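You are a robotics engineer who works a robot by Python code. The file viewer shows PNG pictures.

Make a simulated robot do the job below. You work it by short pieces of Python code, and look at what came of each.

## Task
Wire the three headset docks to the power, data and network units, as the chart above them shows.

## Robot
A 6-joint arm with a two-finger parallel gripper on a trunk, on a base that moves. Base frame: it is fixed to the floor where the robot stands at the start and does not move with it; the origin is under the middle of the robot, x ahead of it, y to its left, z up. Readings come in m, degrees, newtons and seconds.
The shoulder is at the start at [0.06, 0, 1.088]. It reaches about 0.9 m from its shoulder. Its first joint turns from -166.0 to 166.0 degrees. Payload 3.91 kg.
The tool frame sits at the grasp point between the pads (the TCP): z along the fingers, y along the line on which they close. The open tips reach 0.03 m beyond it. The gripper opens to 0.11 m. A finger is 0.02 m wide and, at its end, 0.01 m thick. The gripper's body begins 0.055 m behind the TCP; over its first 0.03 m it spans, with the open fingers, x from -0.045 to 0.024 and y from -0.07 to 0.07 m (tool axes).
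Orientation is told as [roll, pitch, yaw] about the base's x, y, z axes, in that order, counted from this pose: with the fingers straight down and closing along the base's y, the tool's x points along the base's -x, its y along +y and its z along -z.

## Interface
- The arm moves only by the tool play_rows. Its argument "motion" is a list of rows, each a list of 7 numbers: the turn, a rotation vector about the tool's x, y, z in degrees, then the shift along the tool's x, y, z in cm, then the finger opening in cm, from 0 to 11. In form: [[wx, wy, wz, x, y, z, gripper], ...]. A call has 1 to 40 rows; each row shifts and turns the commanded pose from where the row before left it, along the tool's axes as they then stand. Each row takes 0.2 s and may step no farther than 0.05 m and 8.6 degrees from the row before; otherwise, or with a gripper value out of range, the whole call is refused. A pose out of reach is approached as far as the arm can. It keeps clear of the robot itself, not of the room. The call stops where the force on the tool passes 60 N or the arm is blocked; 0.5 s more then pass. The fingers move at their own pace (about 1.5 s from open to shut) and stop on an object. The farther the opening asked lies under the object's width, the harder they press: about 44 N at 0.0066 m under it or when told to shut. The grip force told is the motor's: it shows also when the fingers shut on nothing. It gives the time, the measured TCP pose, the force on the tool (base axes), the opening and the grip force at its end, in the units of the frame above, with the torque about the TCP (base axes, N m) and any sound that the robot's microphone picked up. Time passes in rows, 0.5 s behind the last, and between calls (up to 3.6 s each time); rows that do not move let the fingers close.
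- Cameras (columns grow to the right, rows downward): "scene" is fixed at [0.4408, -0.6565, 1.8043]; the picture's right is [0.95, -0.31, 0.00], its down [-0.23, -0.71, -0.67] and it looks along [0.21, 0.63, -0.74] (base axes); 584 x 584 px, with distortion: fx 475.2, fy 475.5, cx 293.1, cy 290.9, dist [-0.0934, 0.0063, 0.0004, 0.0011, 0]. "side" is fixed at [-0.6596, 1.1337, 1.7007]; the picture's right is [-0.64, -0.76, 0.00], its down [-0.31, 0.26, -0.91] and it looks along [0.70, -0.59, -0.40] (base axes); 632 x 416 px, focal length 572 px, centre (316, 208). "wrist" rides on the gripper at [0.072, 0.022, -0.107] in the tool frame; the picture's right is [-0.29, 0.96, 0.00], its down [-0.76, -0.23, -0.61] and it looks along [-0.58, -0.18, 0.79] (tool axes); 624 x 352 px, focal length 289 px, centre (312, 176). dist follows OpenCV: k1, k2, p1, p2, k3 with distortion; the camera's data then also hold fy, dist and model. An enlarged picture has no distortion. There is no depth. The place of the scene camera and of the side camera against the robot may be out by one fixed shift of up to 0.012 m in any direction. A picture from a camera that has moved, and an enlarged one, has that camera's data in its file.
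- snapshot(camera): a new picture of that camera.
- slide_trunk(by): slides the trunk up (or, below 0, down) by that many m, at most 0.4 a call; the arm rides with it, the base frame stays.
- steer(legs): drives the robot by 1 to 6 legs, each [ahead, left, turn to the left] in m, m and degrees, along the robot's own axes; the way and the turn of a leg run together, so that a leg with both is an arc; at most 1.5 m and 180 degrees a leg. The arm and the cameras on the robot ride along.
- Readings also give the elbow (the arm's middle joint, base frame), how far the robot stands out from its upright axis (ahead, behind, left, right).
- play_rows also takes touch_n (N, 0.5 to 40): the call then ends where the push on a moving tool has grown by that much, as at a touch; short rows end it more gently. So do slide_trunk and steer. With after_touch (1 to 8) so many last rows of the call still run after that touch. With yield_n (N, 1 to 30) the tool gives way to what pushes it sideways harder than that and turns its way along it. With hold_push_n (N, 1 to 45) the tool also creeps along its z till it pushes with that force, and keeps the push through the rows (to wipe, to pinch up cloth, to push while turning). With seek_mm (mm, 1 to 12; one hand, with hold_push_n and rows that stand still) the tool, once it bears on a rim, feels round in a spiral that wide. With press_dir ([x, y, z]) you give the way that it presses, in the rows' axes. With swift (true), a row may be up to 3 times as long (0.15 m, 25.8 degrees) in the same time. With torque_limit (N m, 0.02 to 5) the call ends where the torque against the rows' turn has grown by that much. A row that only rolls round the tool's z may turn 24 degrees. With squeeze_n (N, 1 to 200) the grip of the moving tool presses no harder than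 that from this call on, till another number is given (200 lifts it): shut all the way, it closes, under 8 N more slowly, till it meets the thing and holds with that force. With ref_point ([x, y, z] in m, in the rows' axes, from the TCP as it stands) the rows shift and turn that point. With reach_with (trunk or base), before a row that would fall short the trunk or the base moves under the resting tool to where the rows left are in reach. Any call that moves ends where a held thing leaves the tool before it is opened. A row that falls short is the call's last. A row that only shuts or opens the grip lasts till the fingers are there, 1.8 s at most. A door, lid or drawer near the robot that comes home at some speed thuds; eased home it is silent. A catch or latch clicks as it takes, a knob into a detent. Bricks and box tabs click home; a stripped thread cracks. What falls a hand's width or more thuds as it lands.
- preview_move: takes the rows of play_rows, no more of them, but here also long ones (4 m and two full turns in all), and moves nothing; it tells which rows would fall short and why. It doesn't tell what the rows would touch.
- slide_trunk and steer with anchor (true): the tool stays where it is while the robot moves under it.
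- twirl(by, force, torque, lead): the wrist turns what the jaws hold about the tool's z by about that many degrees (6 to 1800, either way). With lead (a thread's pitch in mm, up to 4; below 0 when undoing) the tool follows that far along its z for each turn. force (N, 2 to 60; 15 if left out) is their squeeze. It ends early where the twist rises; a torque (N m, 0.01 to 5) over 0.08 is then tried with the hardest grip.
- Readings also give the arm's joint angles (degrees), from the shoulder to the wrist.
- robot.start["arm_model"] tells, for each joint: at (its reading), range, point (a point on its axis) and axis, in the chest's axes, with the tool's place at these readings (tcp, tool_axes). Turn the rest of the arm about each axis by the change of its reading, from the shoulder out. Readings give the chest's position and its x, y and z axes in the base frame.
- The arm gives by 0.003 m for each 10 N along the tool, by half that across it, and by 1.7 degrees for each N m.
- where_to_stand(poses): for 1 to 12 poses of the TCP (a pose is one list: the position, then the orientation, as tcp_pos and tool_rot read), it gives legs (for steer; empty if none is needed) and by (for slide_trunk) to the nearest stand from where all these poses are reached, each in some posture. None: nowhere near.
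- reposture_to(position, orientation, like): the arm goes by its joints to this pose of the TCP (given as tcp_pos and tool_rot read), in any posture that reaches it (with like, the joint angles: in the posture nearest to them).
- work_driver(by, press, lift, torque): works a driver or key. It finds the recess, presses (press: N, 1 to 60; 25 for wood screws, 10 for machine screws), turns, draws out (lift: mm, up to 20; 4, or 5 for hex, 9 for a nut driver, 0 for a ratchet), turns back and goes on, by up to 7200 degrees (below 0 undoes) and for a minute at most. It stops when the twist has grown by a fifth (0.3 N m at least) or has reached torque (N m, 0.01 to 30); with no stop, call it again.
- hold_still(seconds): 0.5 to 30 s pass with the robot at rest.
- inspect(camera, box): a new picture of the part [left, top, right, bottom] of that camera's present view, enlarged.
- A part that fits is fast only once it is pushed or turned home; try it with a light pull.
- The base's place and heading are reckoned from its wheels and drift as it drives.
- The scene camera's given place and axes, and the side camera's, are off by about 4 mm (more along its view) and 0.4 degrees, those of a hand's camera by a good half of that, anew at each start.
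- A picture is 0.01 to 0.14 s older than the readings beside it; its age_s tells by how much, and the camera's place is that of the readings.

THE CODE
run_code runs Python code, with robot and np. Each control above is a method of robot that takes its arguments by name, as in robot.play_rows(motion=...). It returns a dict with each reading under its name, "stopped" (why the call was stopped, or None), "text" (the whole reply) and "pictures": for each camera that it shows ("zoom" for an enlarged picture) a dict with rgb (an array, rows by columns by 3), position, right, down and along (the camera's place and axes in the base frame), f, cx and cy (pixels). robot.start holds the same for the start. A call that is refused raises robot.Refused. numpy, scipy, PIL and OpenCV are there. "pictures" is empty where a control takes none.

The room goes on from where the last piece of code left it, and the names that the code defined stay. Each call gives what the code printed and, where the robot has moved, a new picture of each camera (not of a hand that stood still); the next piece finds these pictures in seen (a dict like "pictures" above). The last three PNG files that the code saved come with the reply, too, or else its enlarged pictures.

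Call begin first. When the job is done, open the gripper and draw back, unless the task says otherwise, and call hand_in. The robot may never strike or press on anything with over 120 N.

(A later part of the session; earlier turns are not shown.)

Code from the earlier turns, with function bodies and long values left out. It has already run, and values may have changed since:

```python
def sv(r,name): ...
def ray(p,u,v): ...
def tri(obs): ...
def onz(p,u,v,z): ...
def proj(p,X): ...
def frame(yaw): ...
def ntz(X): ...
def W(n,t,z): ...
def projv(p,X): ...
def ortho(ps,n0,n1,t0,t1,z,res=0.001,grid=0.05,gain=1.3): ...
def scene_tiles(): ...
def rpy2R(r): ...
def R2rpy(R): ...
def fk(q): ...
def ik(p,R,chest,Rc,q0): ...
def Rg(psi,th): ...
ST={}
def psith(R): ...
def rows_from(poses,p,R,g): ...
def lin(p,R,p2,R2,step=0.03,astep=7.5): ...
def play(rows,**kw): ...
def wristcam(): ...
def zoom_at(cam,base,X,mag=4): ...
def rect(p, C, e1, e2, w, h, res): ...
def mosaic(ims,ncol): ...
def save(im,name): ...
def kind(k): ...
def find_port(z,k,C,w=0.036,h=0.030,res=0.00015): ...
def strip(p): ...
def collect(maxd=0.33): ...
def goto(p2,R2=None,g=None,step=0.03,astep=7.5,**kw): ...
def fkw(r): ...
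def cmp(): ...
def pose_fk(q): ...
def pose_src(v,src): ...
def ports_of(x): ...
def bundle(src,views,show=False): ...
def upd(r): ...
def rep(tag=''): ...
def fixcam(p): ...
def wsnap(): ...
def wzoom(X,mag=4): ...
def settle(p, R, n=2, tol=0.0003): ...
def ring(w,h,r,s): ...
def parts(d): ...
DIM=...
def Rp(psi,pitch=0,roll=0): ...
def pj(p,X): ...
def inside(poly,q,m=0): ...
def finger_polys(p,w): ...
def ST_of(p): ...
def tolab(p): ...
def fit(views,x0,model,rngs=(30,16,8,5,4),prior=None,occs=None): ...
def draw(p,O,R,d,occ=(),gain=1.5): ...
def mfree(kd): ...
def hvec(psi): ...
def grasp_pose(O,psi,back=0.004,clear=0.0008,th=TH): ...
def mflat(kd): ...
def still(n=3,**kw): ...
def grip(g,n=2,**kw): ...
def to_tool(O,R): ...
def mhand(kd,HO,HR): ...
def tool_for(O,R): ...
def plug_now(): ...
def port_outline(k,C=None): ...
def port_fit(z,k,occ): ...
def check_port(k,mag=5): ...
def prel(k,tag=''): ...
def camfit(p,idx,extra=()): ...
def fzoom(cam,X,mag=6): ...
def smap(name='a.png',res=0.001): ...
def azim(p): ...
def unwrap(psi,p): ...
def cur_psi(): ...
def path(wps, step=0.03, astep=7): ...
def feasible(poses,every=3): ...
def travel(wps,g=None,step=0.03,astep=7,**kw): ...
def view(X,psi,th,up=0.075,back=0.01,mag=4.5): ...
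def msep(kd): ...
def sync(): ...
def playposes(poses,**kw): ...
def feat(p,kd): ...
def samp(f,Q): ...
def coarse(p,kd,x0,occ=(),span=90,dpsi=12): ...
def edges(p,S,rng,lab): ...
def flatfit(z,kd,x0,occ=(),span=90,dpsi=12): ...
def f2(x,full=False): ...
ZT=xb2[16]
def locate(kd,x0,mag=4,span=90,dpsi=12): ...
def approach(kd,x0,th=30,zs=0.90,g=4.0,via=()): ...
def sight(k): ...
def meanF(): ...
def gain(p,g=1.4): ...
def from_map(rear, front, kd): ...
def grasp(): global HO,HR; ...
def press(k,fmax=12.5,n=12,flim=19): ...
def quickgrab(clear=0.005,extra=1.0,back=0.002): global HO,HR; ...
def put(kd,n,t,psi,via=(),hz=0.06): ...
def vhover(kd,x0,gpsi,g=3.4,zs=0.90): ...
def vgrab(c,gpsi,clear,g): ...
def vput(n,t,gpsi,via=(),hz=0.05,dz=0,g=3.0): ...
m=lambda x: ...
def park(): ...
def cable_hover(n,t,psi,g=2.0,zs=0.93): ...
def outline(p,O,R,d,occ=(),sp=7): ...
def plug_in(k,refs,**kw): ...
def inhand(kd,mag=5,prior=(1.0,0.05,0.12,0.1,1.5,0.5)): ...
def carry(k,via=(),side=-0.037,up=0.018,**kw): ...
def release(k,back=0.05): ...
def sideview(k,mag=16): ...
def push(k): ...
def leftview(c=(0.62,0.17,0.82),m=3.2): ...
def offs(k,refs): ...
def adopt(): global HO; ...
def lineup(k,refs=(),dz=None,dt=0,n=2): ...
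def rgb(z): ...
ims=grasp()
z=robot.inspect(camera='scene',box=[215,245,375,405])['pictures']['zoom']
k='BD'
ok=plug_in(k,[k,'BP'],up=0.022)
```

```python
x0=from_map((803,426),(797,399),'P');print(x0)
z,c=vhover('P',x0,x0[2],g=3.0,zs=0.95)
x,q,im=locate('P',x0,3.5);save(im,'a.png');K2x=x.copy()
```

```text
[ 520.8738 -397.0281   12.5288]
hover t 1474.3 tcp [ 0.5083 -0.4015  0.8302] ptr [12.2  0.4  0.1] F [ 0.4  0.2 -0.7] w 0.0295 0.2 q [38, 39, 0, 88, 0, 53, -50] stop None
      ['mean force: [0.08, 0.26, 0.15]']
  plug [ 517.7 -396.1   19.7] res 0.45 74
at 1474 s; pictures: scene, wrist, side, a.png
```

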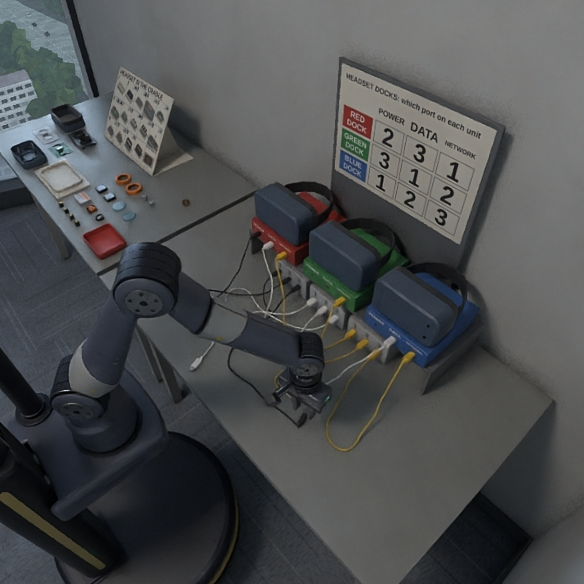

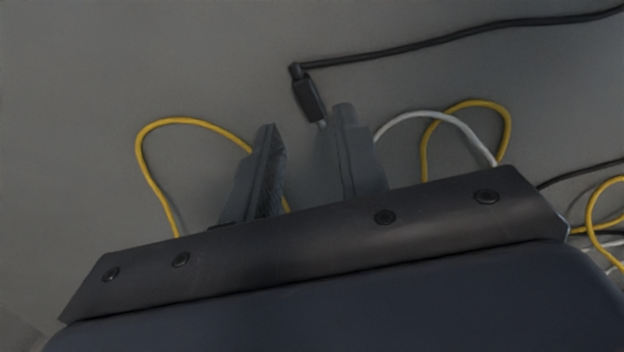

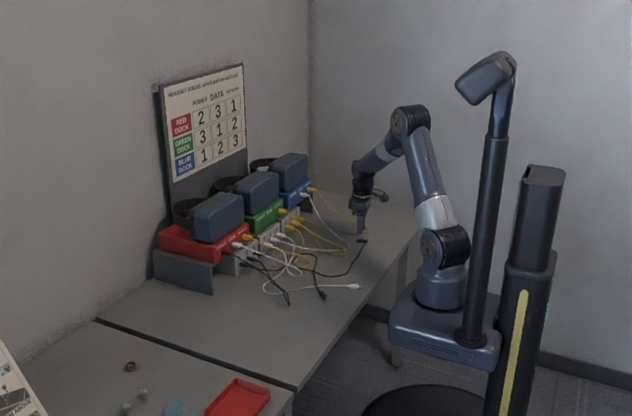

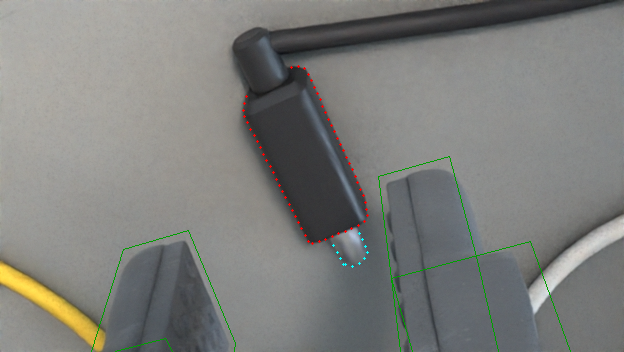

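```python
c=mflat('P')(K2x)[0]-0.011*hvec(K2x[2])
vgrab(c,K2x[2],0.002,2.6)
travel([(W(0.50,-0.39,0.87),20,0),(W(0.49,-0.28,1.03),30,0),(W(0.47,-0.11,1.13),55,0)],step=0.012,astep=4,touch_n=4);rep('high')
z=fzoom('side',W(0.6,-0.12,0.88),2.8);save(z['rgb'],'a.png')
z=robot.inspect(camera='scene',box=[175,245,355,425])['pictures']['zoom'];save(z['rgb'],'b.png')
```

```text
down t 1478.0 tcp [ 0.5078 -0.4002  0.7925] ptr [19.9 -0.1 -0.2] F [-0.6 -0.5 -0.9] w 0.0256 0.0 q [38, 43, 0, 89, 0, 48, -57] stop None
closed t 1479.3 tcp [ 0.5071 -0.3997  0.7929] ptr [19.8 -0.1 -0.1] F [ 0.  -0.7  0.3] w 0.0109 44.7 q [38, 43, 0, 89, 0, 48, -57] stop None
      ['mean force: [0.09, -0.17, -0.3]']
high t 1499.9 tcp [ 0.4704 -0.1111  1.1284] ptr [55.  -0.1 -0.1] F [ 0.5  0.3 -0.3] w 0.0109 43.8 q [-1, 3, 0, 80, 0, 97, -53] stop None
at 1500 s; pictures: scene, wrist, side, a.png, b.png
```

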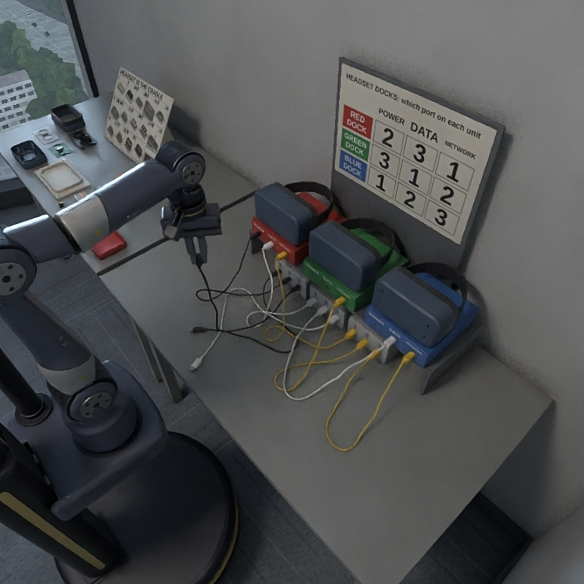

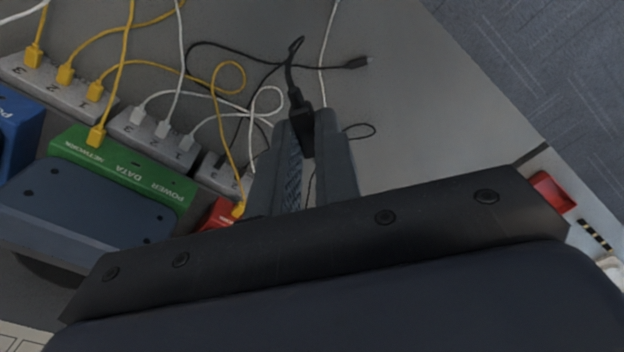

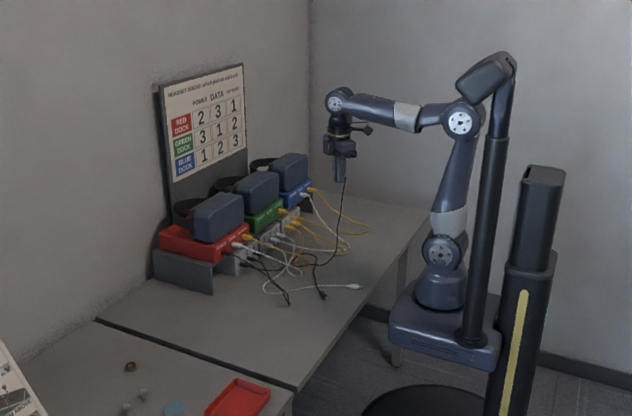

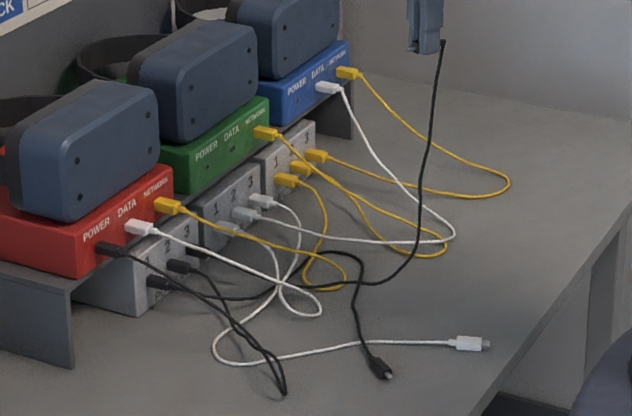

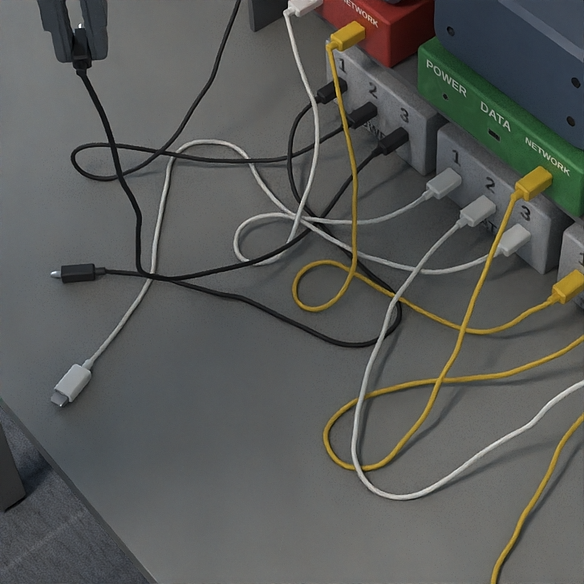

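```python
vput(0.45,0.21,108,via=[(W(0.46,0.08,1.06),80,0),(W(0.46,0.17,0.93),100,0)],hz=0.04,g=2.6)
still();sync()
x0=np.r_[450+11*np.cos(np.radians(108)),210+11*np.sin(np.radians(108)),108]
x,q,im=locate('P',x0,3.5);save(im,'b.png');K2x=x.copy()
travel([(W(0.45,0.21,0.95),100,0),(W(0.36,0.20,1.10),60,0)]);smap()
```

```text
put t 1524.0 tcp [0.4489 0.2081 0.7926] ptr [108.2  -0.3   0.1] F [ 0.2 -0.1 -0.6] w 0.0256 0.0 q [-47, 42, 0, 91, 0, 47, -60] stop None
      ['mean force: [0.12, 0.01, -0.02]']
  plug [444.1 220.7 112.3] res 0.44 67
at 1529 s; pictures: scene, wrist, side, b.png, a.png
```

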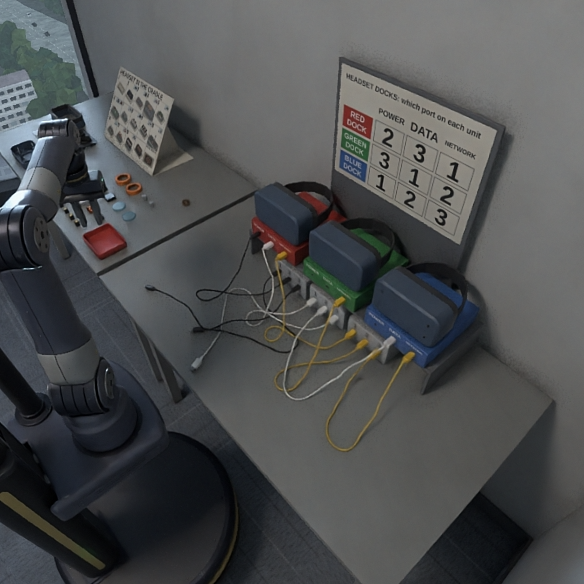

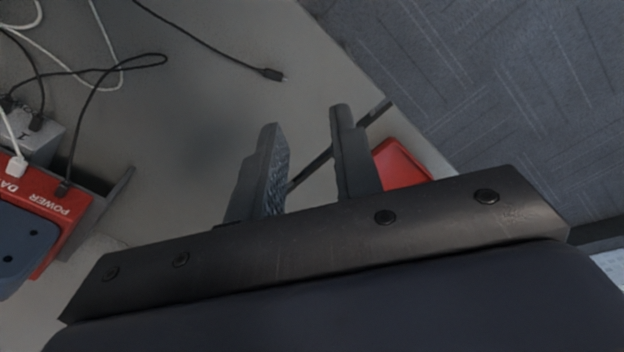

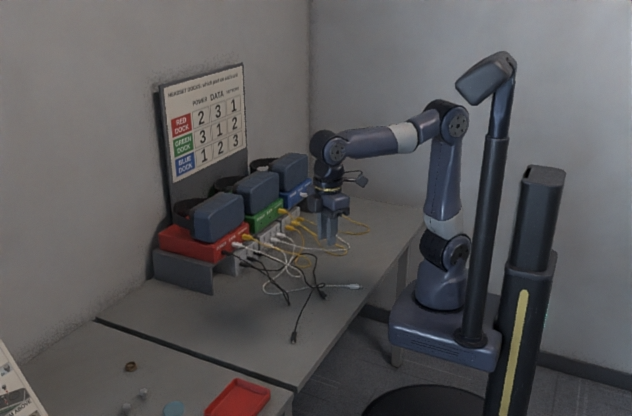

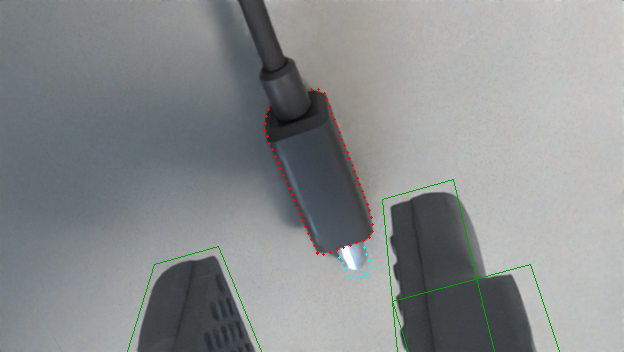

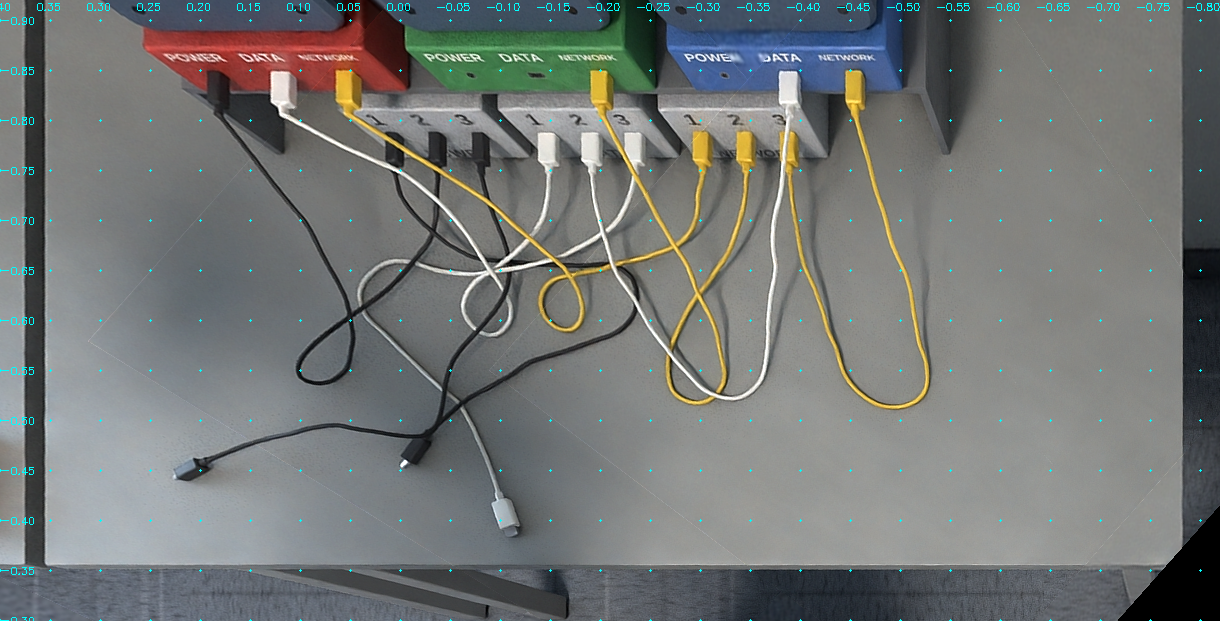

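```python
im=approach('P',K2x,th=30,zs=0.93,g=3.0);save(im,'a.png')
```

```text
hover t 1533.5 tcp [0.4538 0.1945 0.8285] ptr [112.4  30.3  -0.4] F [ 0.4  0.2 -1. ] w 0.0295 0.0 q [-32, 37, 0, 98, 43, 47, -111] stop None
      ['mean force: [-0.12, -0.15, 0.15]']
  plug [444.4 221.6 111.5] res 0.28 56
at 1534 s; pictures: scene, wrist, side, a.png
```

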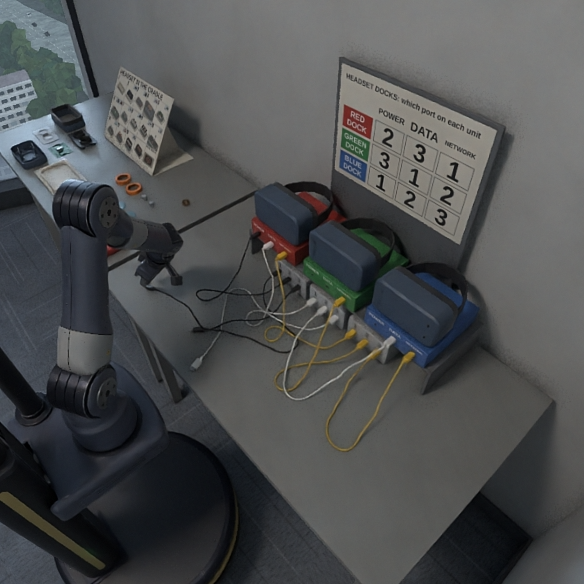

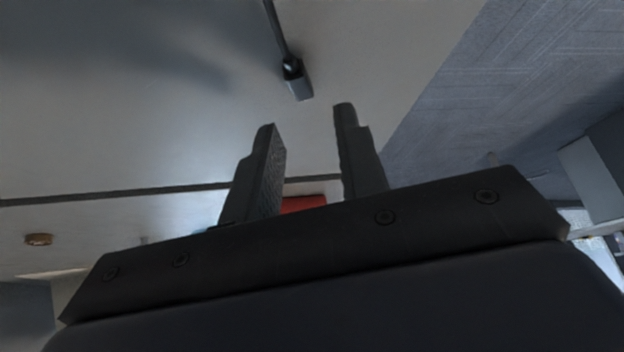

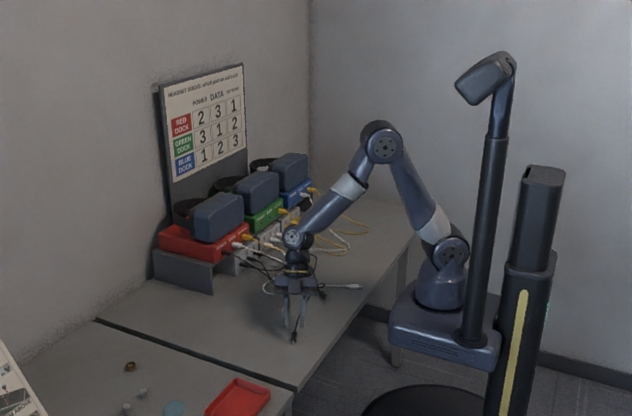

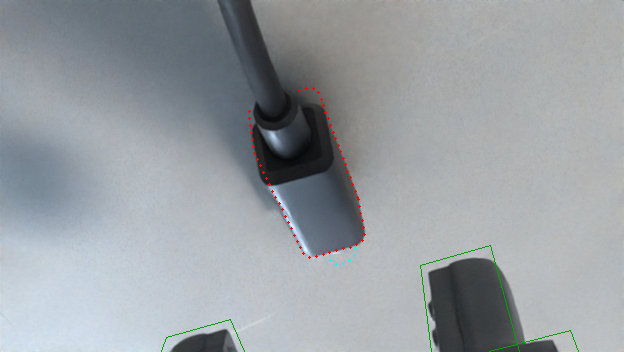

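```python
O=W(0.45,0.205,ZT+0.006)
a=fzoom('side',O,8);b=fzoom('scene',O,8)
save(draw(a,*mflat('P')(ST['x'])),'a.png');save(draw(b,*mflat('P')(ST['x'])),'b.png')
```

```text
at 1534 s; pictures: a.png, b.png
```

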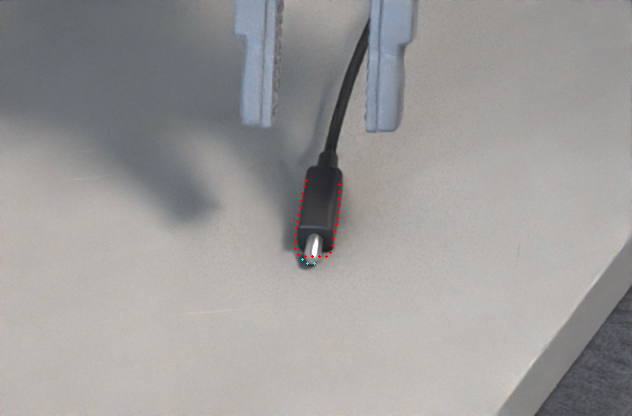

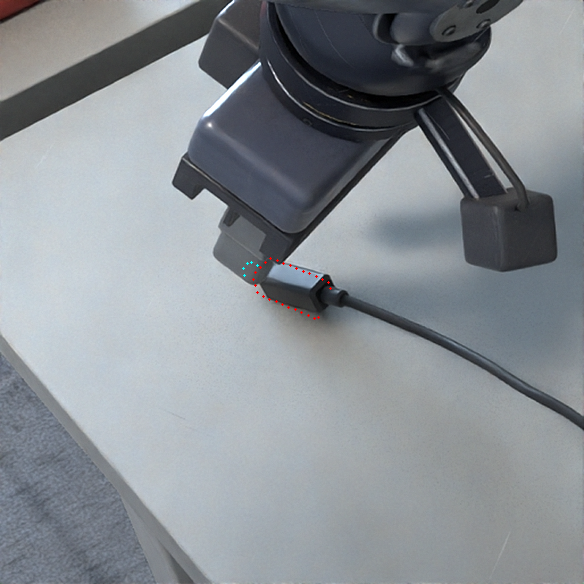

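```python
K2x=ST['x'].copy()
z,c=vhover('P',K2x,K2x[2],g=2.6,zs=0.85)
c=mflat('P')(K2x)[0]-0.011*hvec(K2x[2])
vgrab(c,K2x[2],0.001,2.6)
travel([(W(0.46,0.22,0.82),100,0)],step=0.008,astep=4,touch_n=4)
vput(0.50,0.255,68,hz=0.02,g=2.6,dz=-0.0005)
still();sync()
x0=np.r_[500+11*np.cos(np.radians(68)),255+11*np.sin(np.radians(68)),68]
x,q,im=locate('P',x0,3.5);save(im,'b.png');K2x=x.copy()
O=W(0.50,0.255,ZT+0.006)
a=fzoom('side',O,8);save(draw(a,*mflat('P')(K2x)),'a.png')
```

```text
hover t 1536.3 tcp [0.4498 0.2099 0.8313] ptr [111.6  -0.1   0.1] F [ 0.5 -1.   0.3] w 0.0259 0.1 q [-47, 38, 0, 89, 0, 53, -64] stop None
      ['mean force: [0.07, -0.33, -0.16]']
down t 1540.0 tcp [0.4473 0.2118 0.791 ] ptr [111.6  -0.2   0.2] F [-0.4 -0.7 -0.8] w 0.0259 0.0 q [-47, 43, 0, 90, 0, 47, -64] stop None
closed t 1541.4 tcp [0.4481 0.2115 0.7918] ptr [111.6  -0.1   0.1] F [0.7 0.4 1.2] w 0.0104 44.1 q [-47, 42, 0, 90, 0, 47, -64] stop None
      ['mean force: [0.54, 0.29, 1.28]']
  RESYNC stopped in row 6: the force on the tool changed by as much a [-0.0004 -0.0007  0.0004] 0.1
put t 1549.1 tcp [0.5    0.2547 0.7918] ptr [67.8 -0.2  0.2] F [-0.2  0.1  0.2] w 0.0256 0.1 q [-46, 50, 0, 75, 0, 55, -21] stop None
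      ['mean force: [0.07, 0.05, 0.16]']
  plug [502.8 264.1  76.6] res 0.31 71
at 1552 s; pictures: scene, wrist, side, b.png, a.png
```

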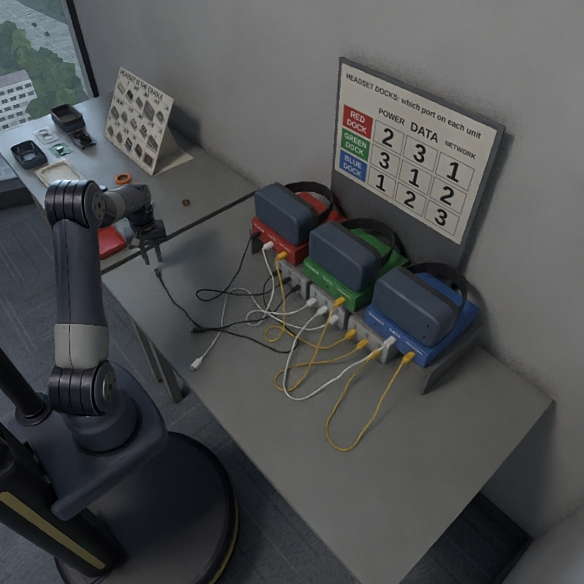

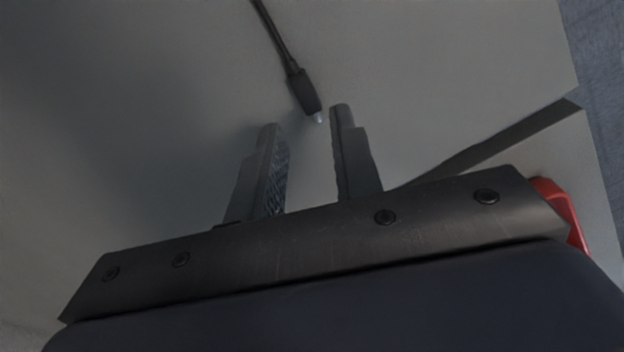

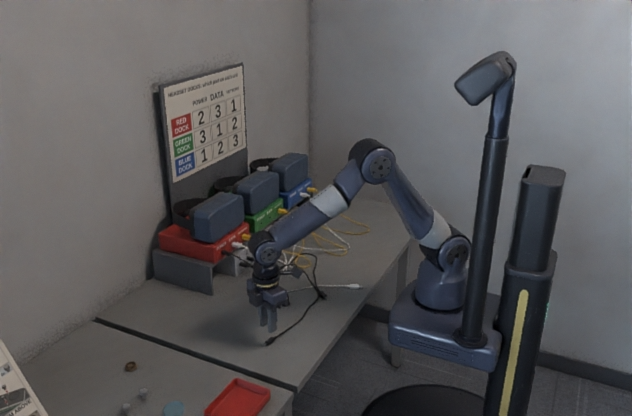

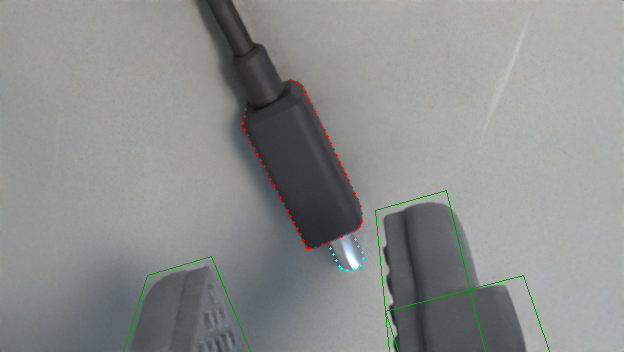

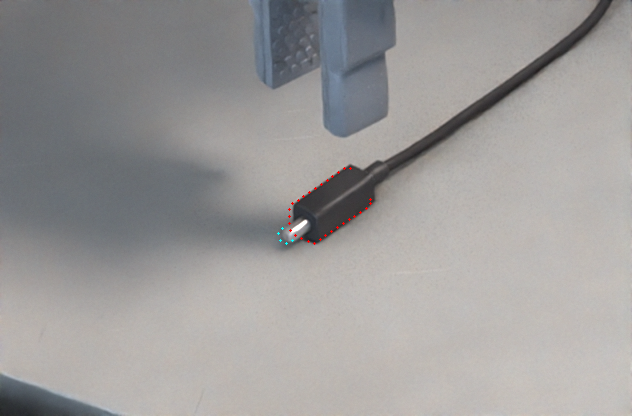

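```python
im=approach('P',K2x,th=30,zs=0.88,g=2.8);save(im,'b.png')
ims=grasp();save(mosaic(ims,2),'a.png')
```

```text
hover t 1554.9 tcp [0.4956 0.2367 0.8283] ptr [76.6 30.1  0.2] F [ 0.1 -0.   0.4] w 0.0277 0.0 q [-38, 38, 0, 97, 43, 27, -74] stop None
      ['mean force: [-0.21, 0.09, 0.04]']
  plug [502.1 263.8  76.5] res 0.45 67
  plug [502.3 263.   76.6] res 0.5 74
down t 1559.3 tcp [0.4964 0.2355 0.7933] ptr [76.6 30.2 -0.1] F [ 0.3 -0.1  0.5] w 0.0261 0.1 q [-38, 42, 0, 98, 51, 24, -83] stop None
      ['mean force: [-0.13, 0.16, 0.07]']
  plug [503.2 265.6  77. ] res 0.54 71
closed t 1560.8 tcp [0.4957 0.2358 0.7931] ptr [76.6 30.1 -0.1] F [ 0.7 -0.6  0.6] w 0.0108 44.4 q [-38, 42, 0, 98, 51, 24, -83] stop None
      ['mean force: [0.01, 0.01, 0.21]']
  in hand [-13.2   0.1  37.8]
  in-hand shift (along,left,up,yaw,pitch,roll) [-0.2 -0.3  0.   0.  -0.3 -0. ] res 0.37 27
at 1563 s; pictures: scene, wrist, side, b.png, a.png
```

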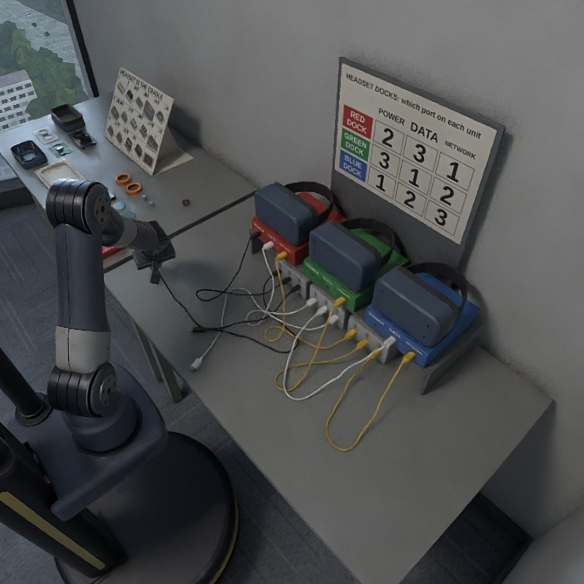

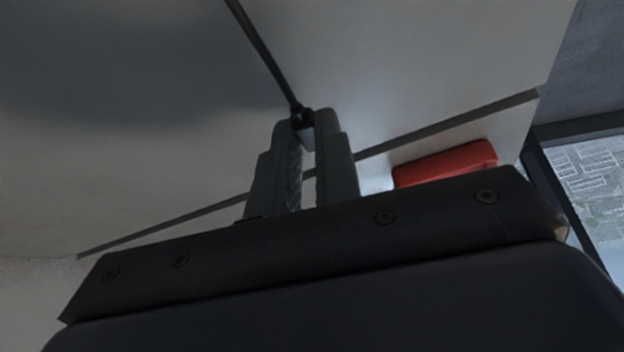

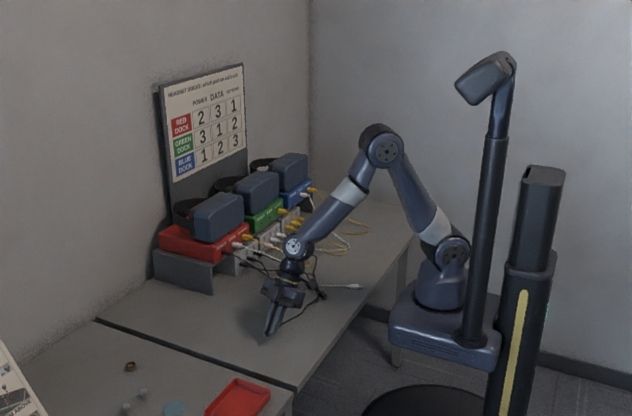

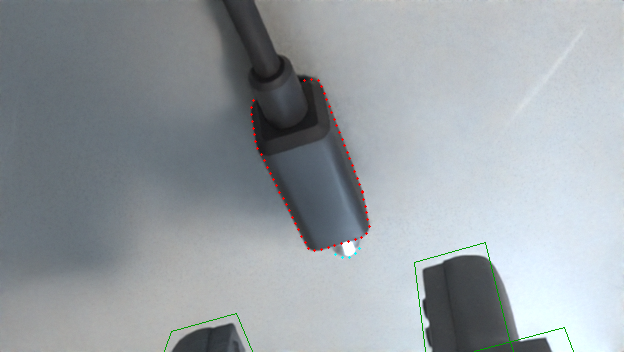

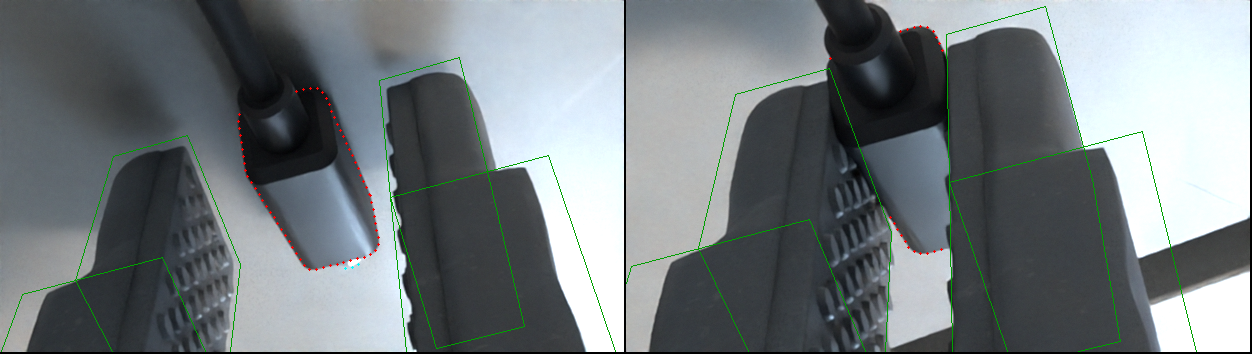

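```python
travel([(W(0.53,0.24,0.92),65,20),(W(0.59,0.17,1.07),35,20)],step=0.012,astep=4,touch_n=4);rep('high')
assert not ST['short']
z=robot.inspect(camera='scene',box=[175,245,355,425])['pictures']['zoom'];save(z['rgb'],'b.png')
z=fzoom('side',W(0.6,-0.0,0.88),2.8);save(z['rgb'],'a.png')
```

```text
high t 1574.1 tcp [0.5904 0.1691 1.0698] ptr [35.  20.4  0.2] F [0.7 0.  0. ] w 0.0108 44.5 q [-32, 25, 0, 67, 1, 68, -2] stop None
at 1574 s; pictures: scene, wrist, side, b.png, a.png
```

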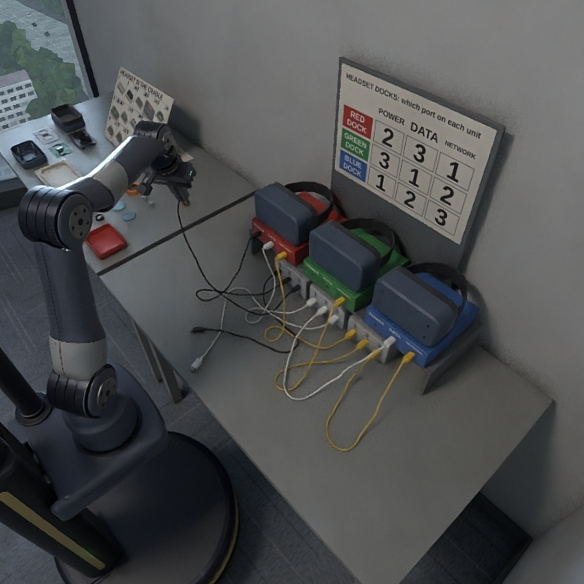

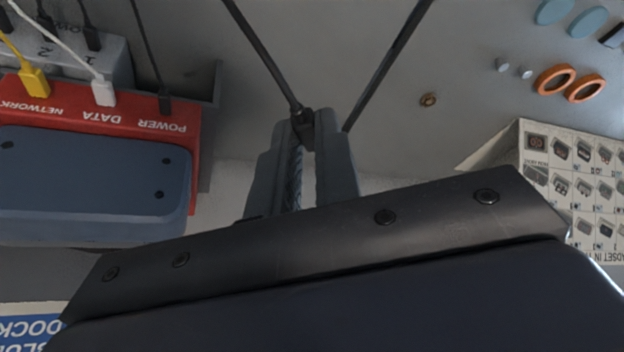

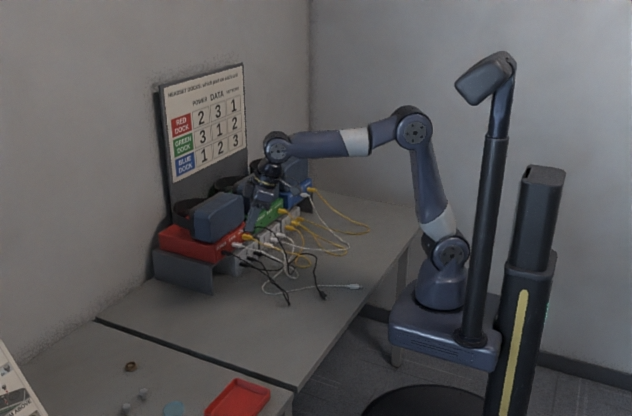

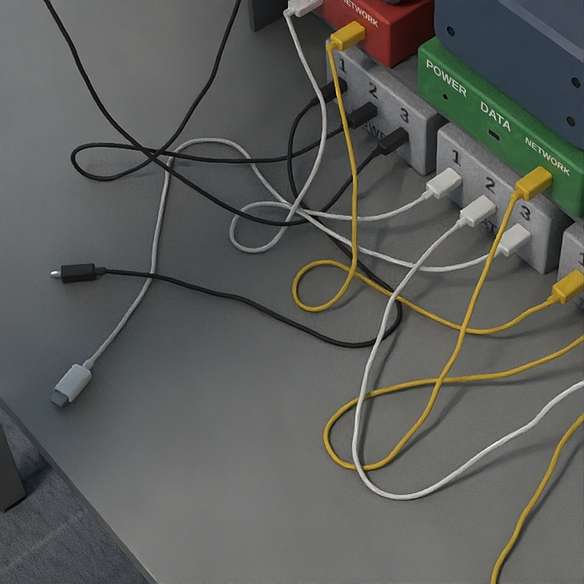

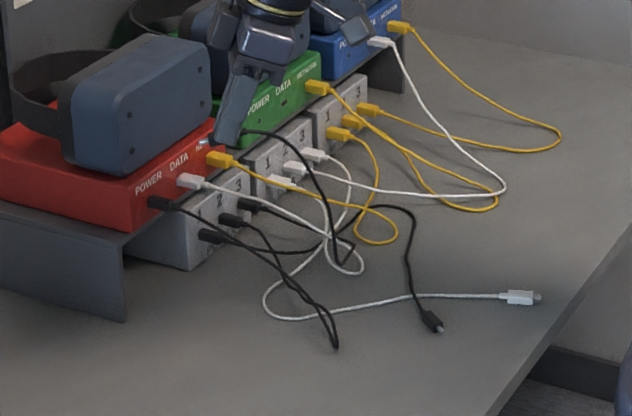

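```python
travel([(W(0.61,0.14,0.95),15,20),(W(0.63,0.0,0.97),0,22),(W(0.64,-0.15,0.98),0,25)],step=0.012,astep=4,touch_n=4);rep('near')
assert not ST['short']
k='GP';carry(k,touch_n=4);im0=sight(k);im1=lineup(k,[k,'GD'])
sv=sideview(k)
print(type(sv))
save(mosaic([im0,im1,check_port(k)[1]],2),'b.png')
O,Rr=plug_now();a=fzoom('side',O,8);save(gain(draw(a,O,Rr,DIM['P']),1.5) if False else draw(a,O,Rr,DIM['P']),'a.png')
```

```text
near t 1591.5 tcp [ 0.6402 -0.1504  0.9782] ptr [-0.2 25.3  0.3] F [-0.1  0.1 -0.3] w 0.0108 44.0 q [5, 21, 0, 89, 3, 44, -6] stop None
at port t 1597.6 tcp [ 0.6844 -0.1887  0.9273] ptr [-0.1 29.9  0.3] F [ 0.2  0.2 -1.9] w 0.0108 44.1 q [9, 30, 0, 87, 8, 33, -15] stop None
      ['mean force: [0.16, 0.12, -0.1]']
  port GP seen-model mm [ 0.   -0.59  0.22] area 31.6
lined plug-port mm [-14.5   0.5   0.6] F [0.4 0.4 0.3] M [ 0.02  0.02 -0.01] w 0.0108 ['mean force: [-0.17, -0.07, -0.05]']
  in-hand shift (along,left,up,yaw,pitch,roll) [-0.2 -0.2  0.   0.  -1.5  0.1] res 0.11 23
  ref GD [-0.   -0.34 -0.22]
  plug - port by sight [-14.53   0.86   0.82]
  ref GD [ 0.    0.08 -0.58]
  plug - port by sight [-14.66   0.48   0.12]
<class 'numpy.ndarray'>
port GP seen minus model (left,up) mm None 0 plug-port [-14.   -0.3   0.3]
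at 1604 s; pictures: scene, wrist, side, b.png, a.png
```

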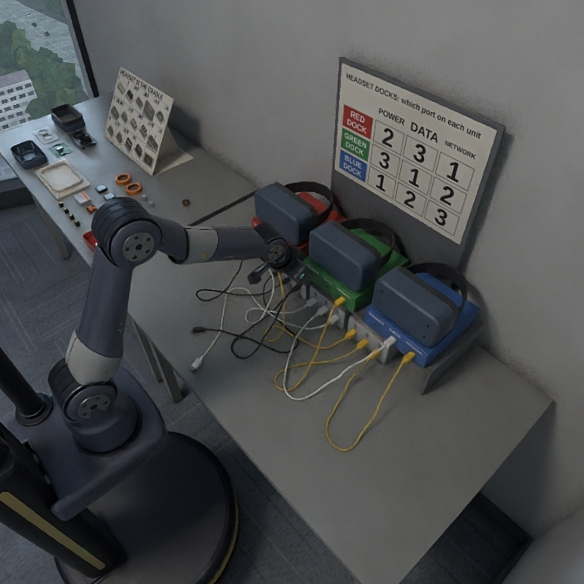

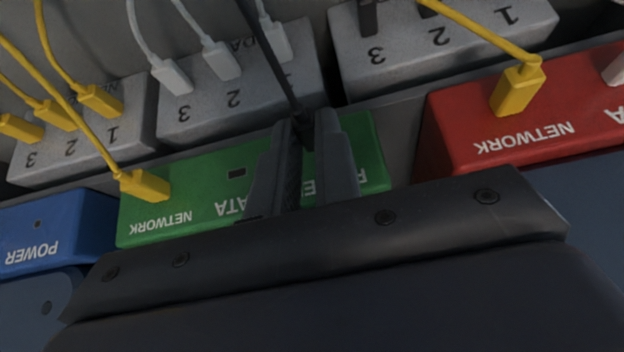

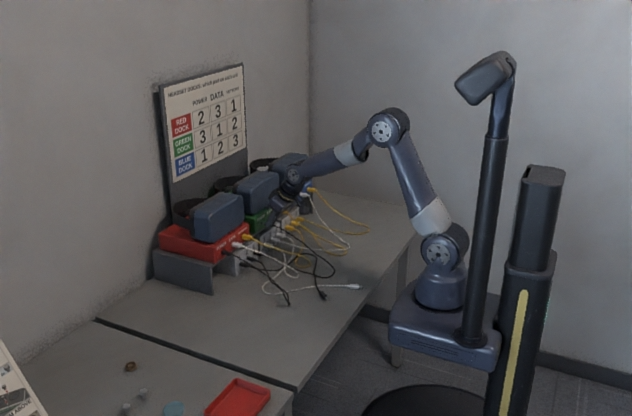

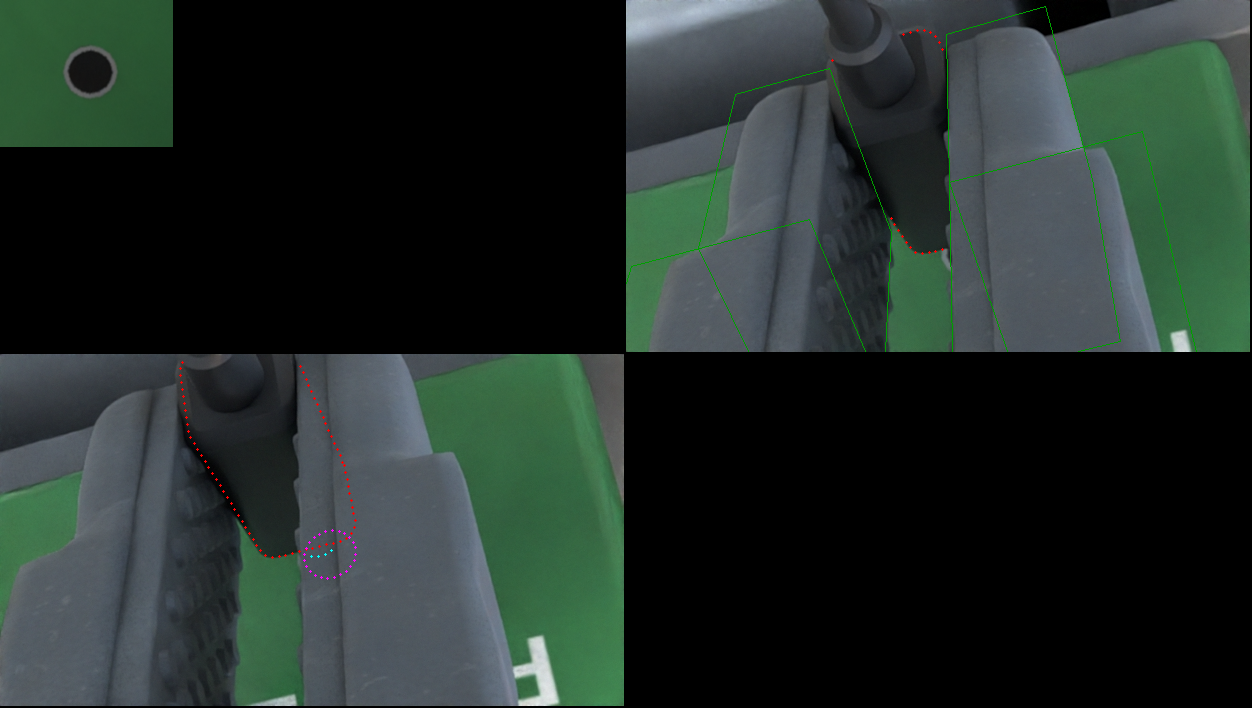

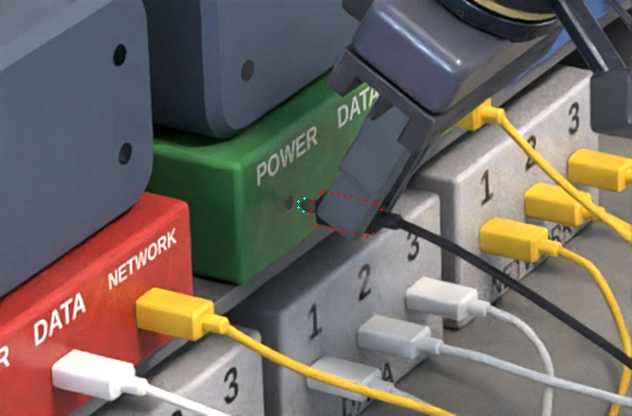

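```python
ok=push(k);print(ok)
if ok:
    im=release(k);save(im,'b.png');park();smap()
```

```text
RESYNC stopped in row 10: the force on the tool changed by as much  [-0.0018  0.0014 -0.0005] 0.5
in plug-port mm [-4.7  0.2 -0.4] F [ 0.4  1.5 -1.2] M [0.02 0.1  0.02] w 0.0108 ['stopped in row 10: the force on the tool changed by as much as was asked; the commanded po']
   -4.3mm -3/0/-1N | -4.4mm -5/-0/-0N | -3.0mm -7/-0/0N | -1.9mm -9/1/1N | -1.4mm -11/-0/1N | 1.0mm -8/1/-0N SNAP | 2.1mm -10/1/-0N | 2.5mm -14/1/0N
True
pull plug-port mm [ 1.4  0.4 -0.3] F [ 2.1  1.1 -1.2] M [ 0.03 -0.03  0.05] w 0.0108 ['mean force: [2.02, 2.32, -1.2]']
at 1623 s; pictures: scene, wrist, side, b.png, a.png
```

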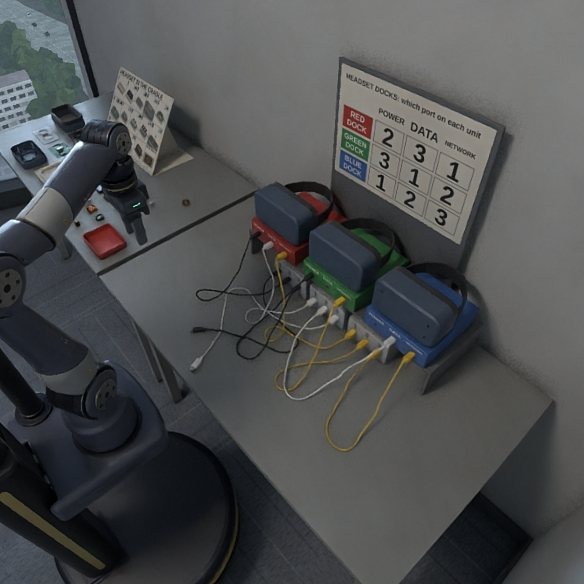

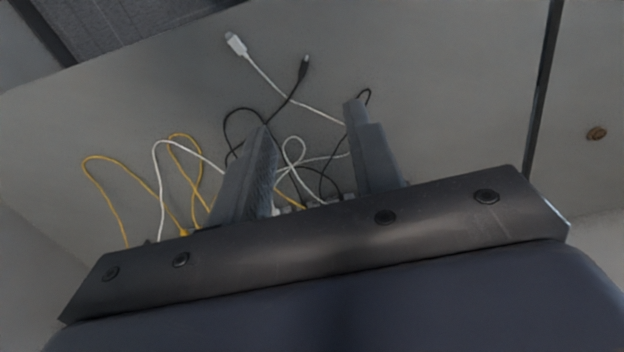

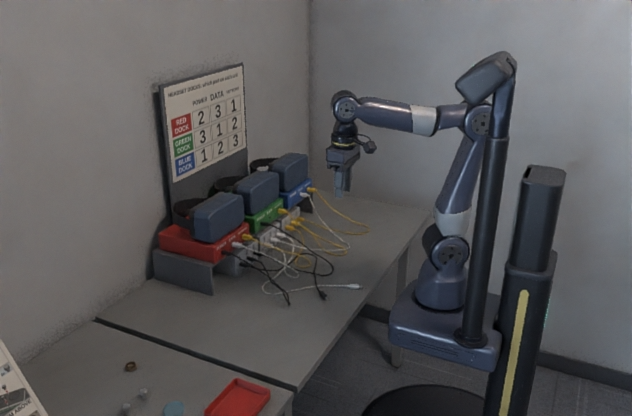

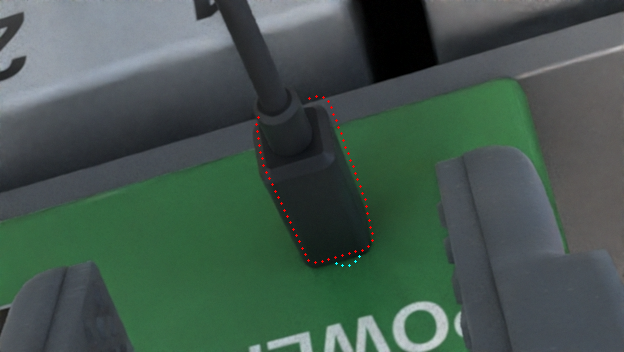

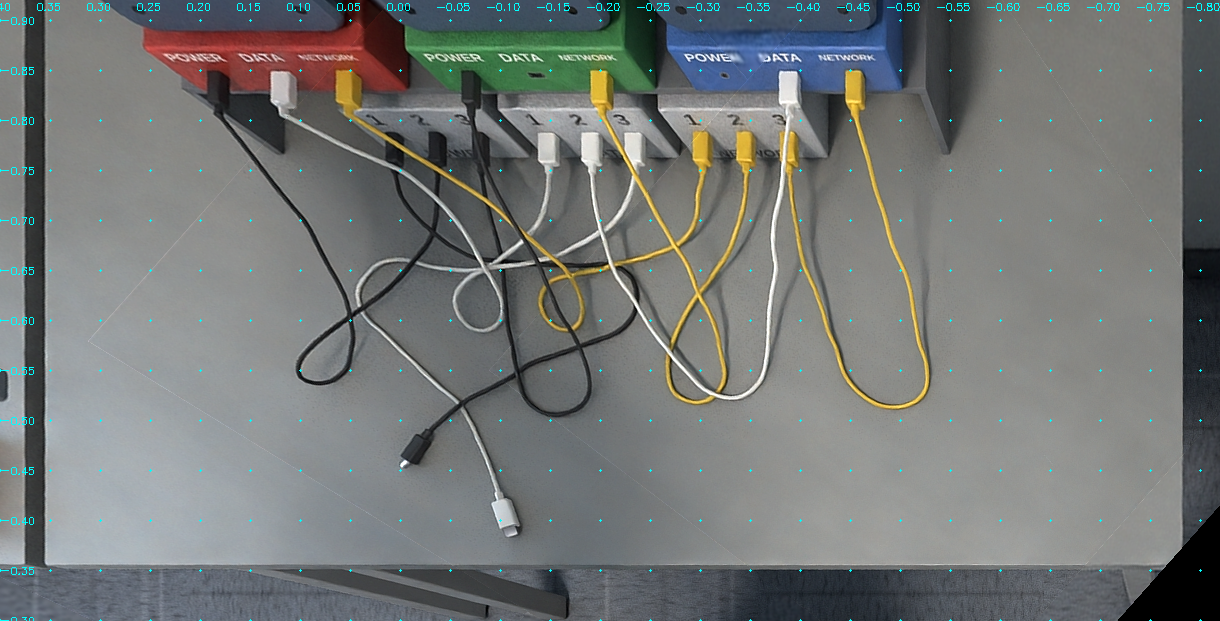

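```python
x0=from_map((425,436),(408,457),'P');print(x0)
im=approach('P',x0,th=30,zs=0.95,g=2.8);save(im,'a.png')
```

```text
[462.8517  -7.88   141.009 ]
hover t 1630.4 tcp [ 0.4837 -0.0249  0.8286] ptr [141.   29.8   0.3] F [-0.2 -0.6 -1.1] w 0.0276 0.1 q [-4, 38, 0, 97, 21, 70, -148] stop None
      ['mean force: [0.03, -0.3, -0.02]']
  plug [459.7  -7.1 144.6] res 0.42 63
at 1630 s; pictures: scene, wrist, side, a.png
```

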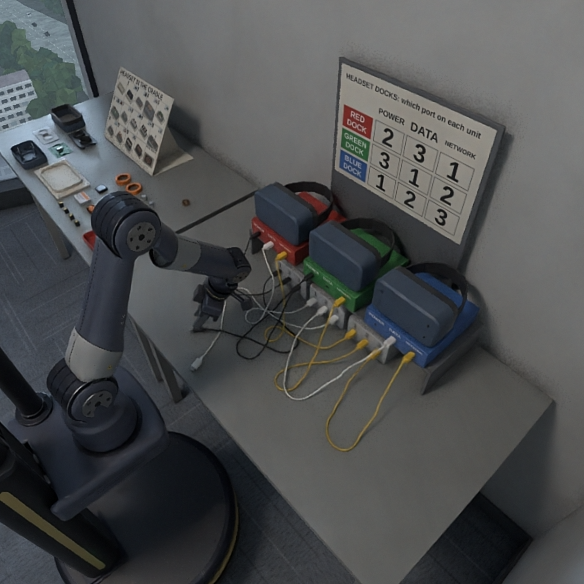

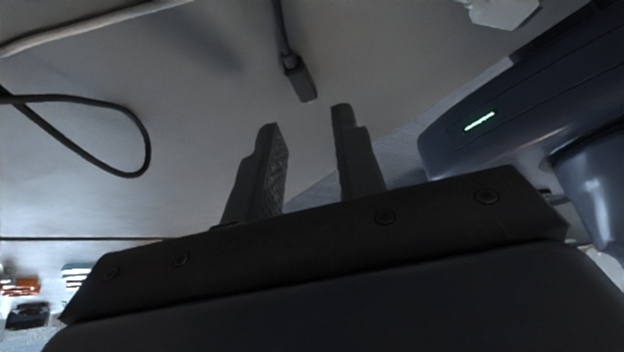

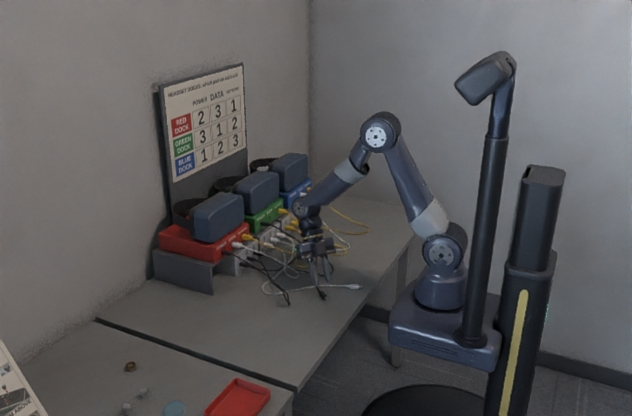

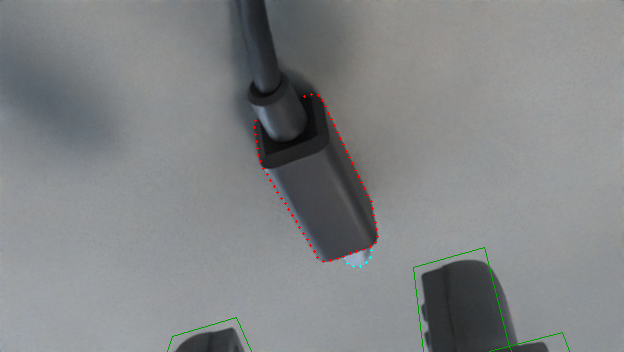

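```python
ims=grasp();save(mosaic(ims,2),'a.png')
```

```text
plug [459.6  -6.8 144.6] res 0.41 74
down t 1634.6 tcp [ 0.4825 -0.0231  0.7919] ptr [144.7  29.8  -0.1] F [0.3 0.3 0.3] w 0.0257 0.1 q [-5, 43, 0, 97, 21, 65, -152] stop None
      ['mean force: [-0.25, 0.03, -0.02]']
  plug [460.   -7.7 144.6] res 0.42 72
closed t 1636.1 tcp [ 0.483  -0.0232  0.7927] ptr [144.9  29.9  -0.1] F [0.2 0.6 2.6] w 0.011 44.7 q [-5, 43, 0, 96, 21, 66, -152] stop None
      ['mean force: [0.14, 1.22, 1.87]']
  in hand [-11.8   0.1  36.1]
  in-hand shift (along,left,up,yaw,pitch,roll) [-0.5  0.   0.   0.   0.  -0. ] res 0.09 29
at 1638 s; pictures: scene, wrist, side, a.png
```

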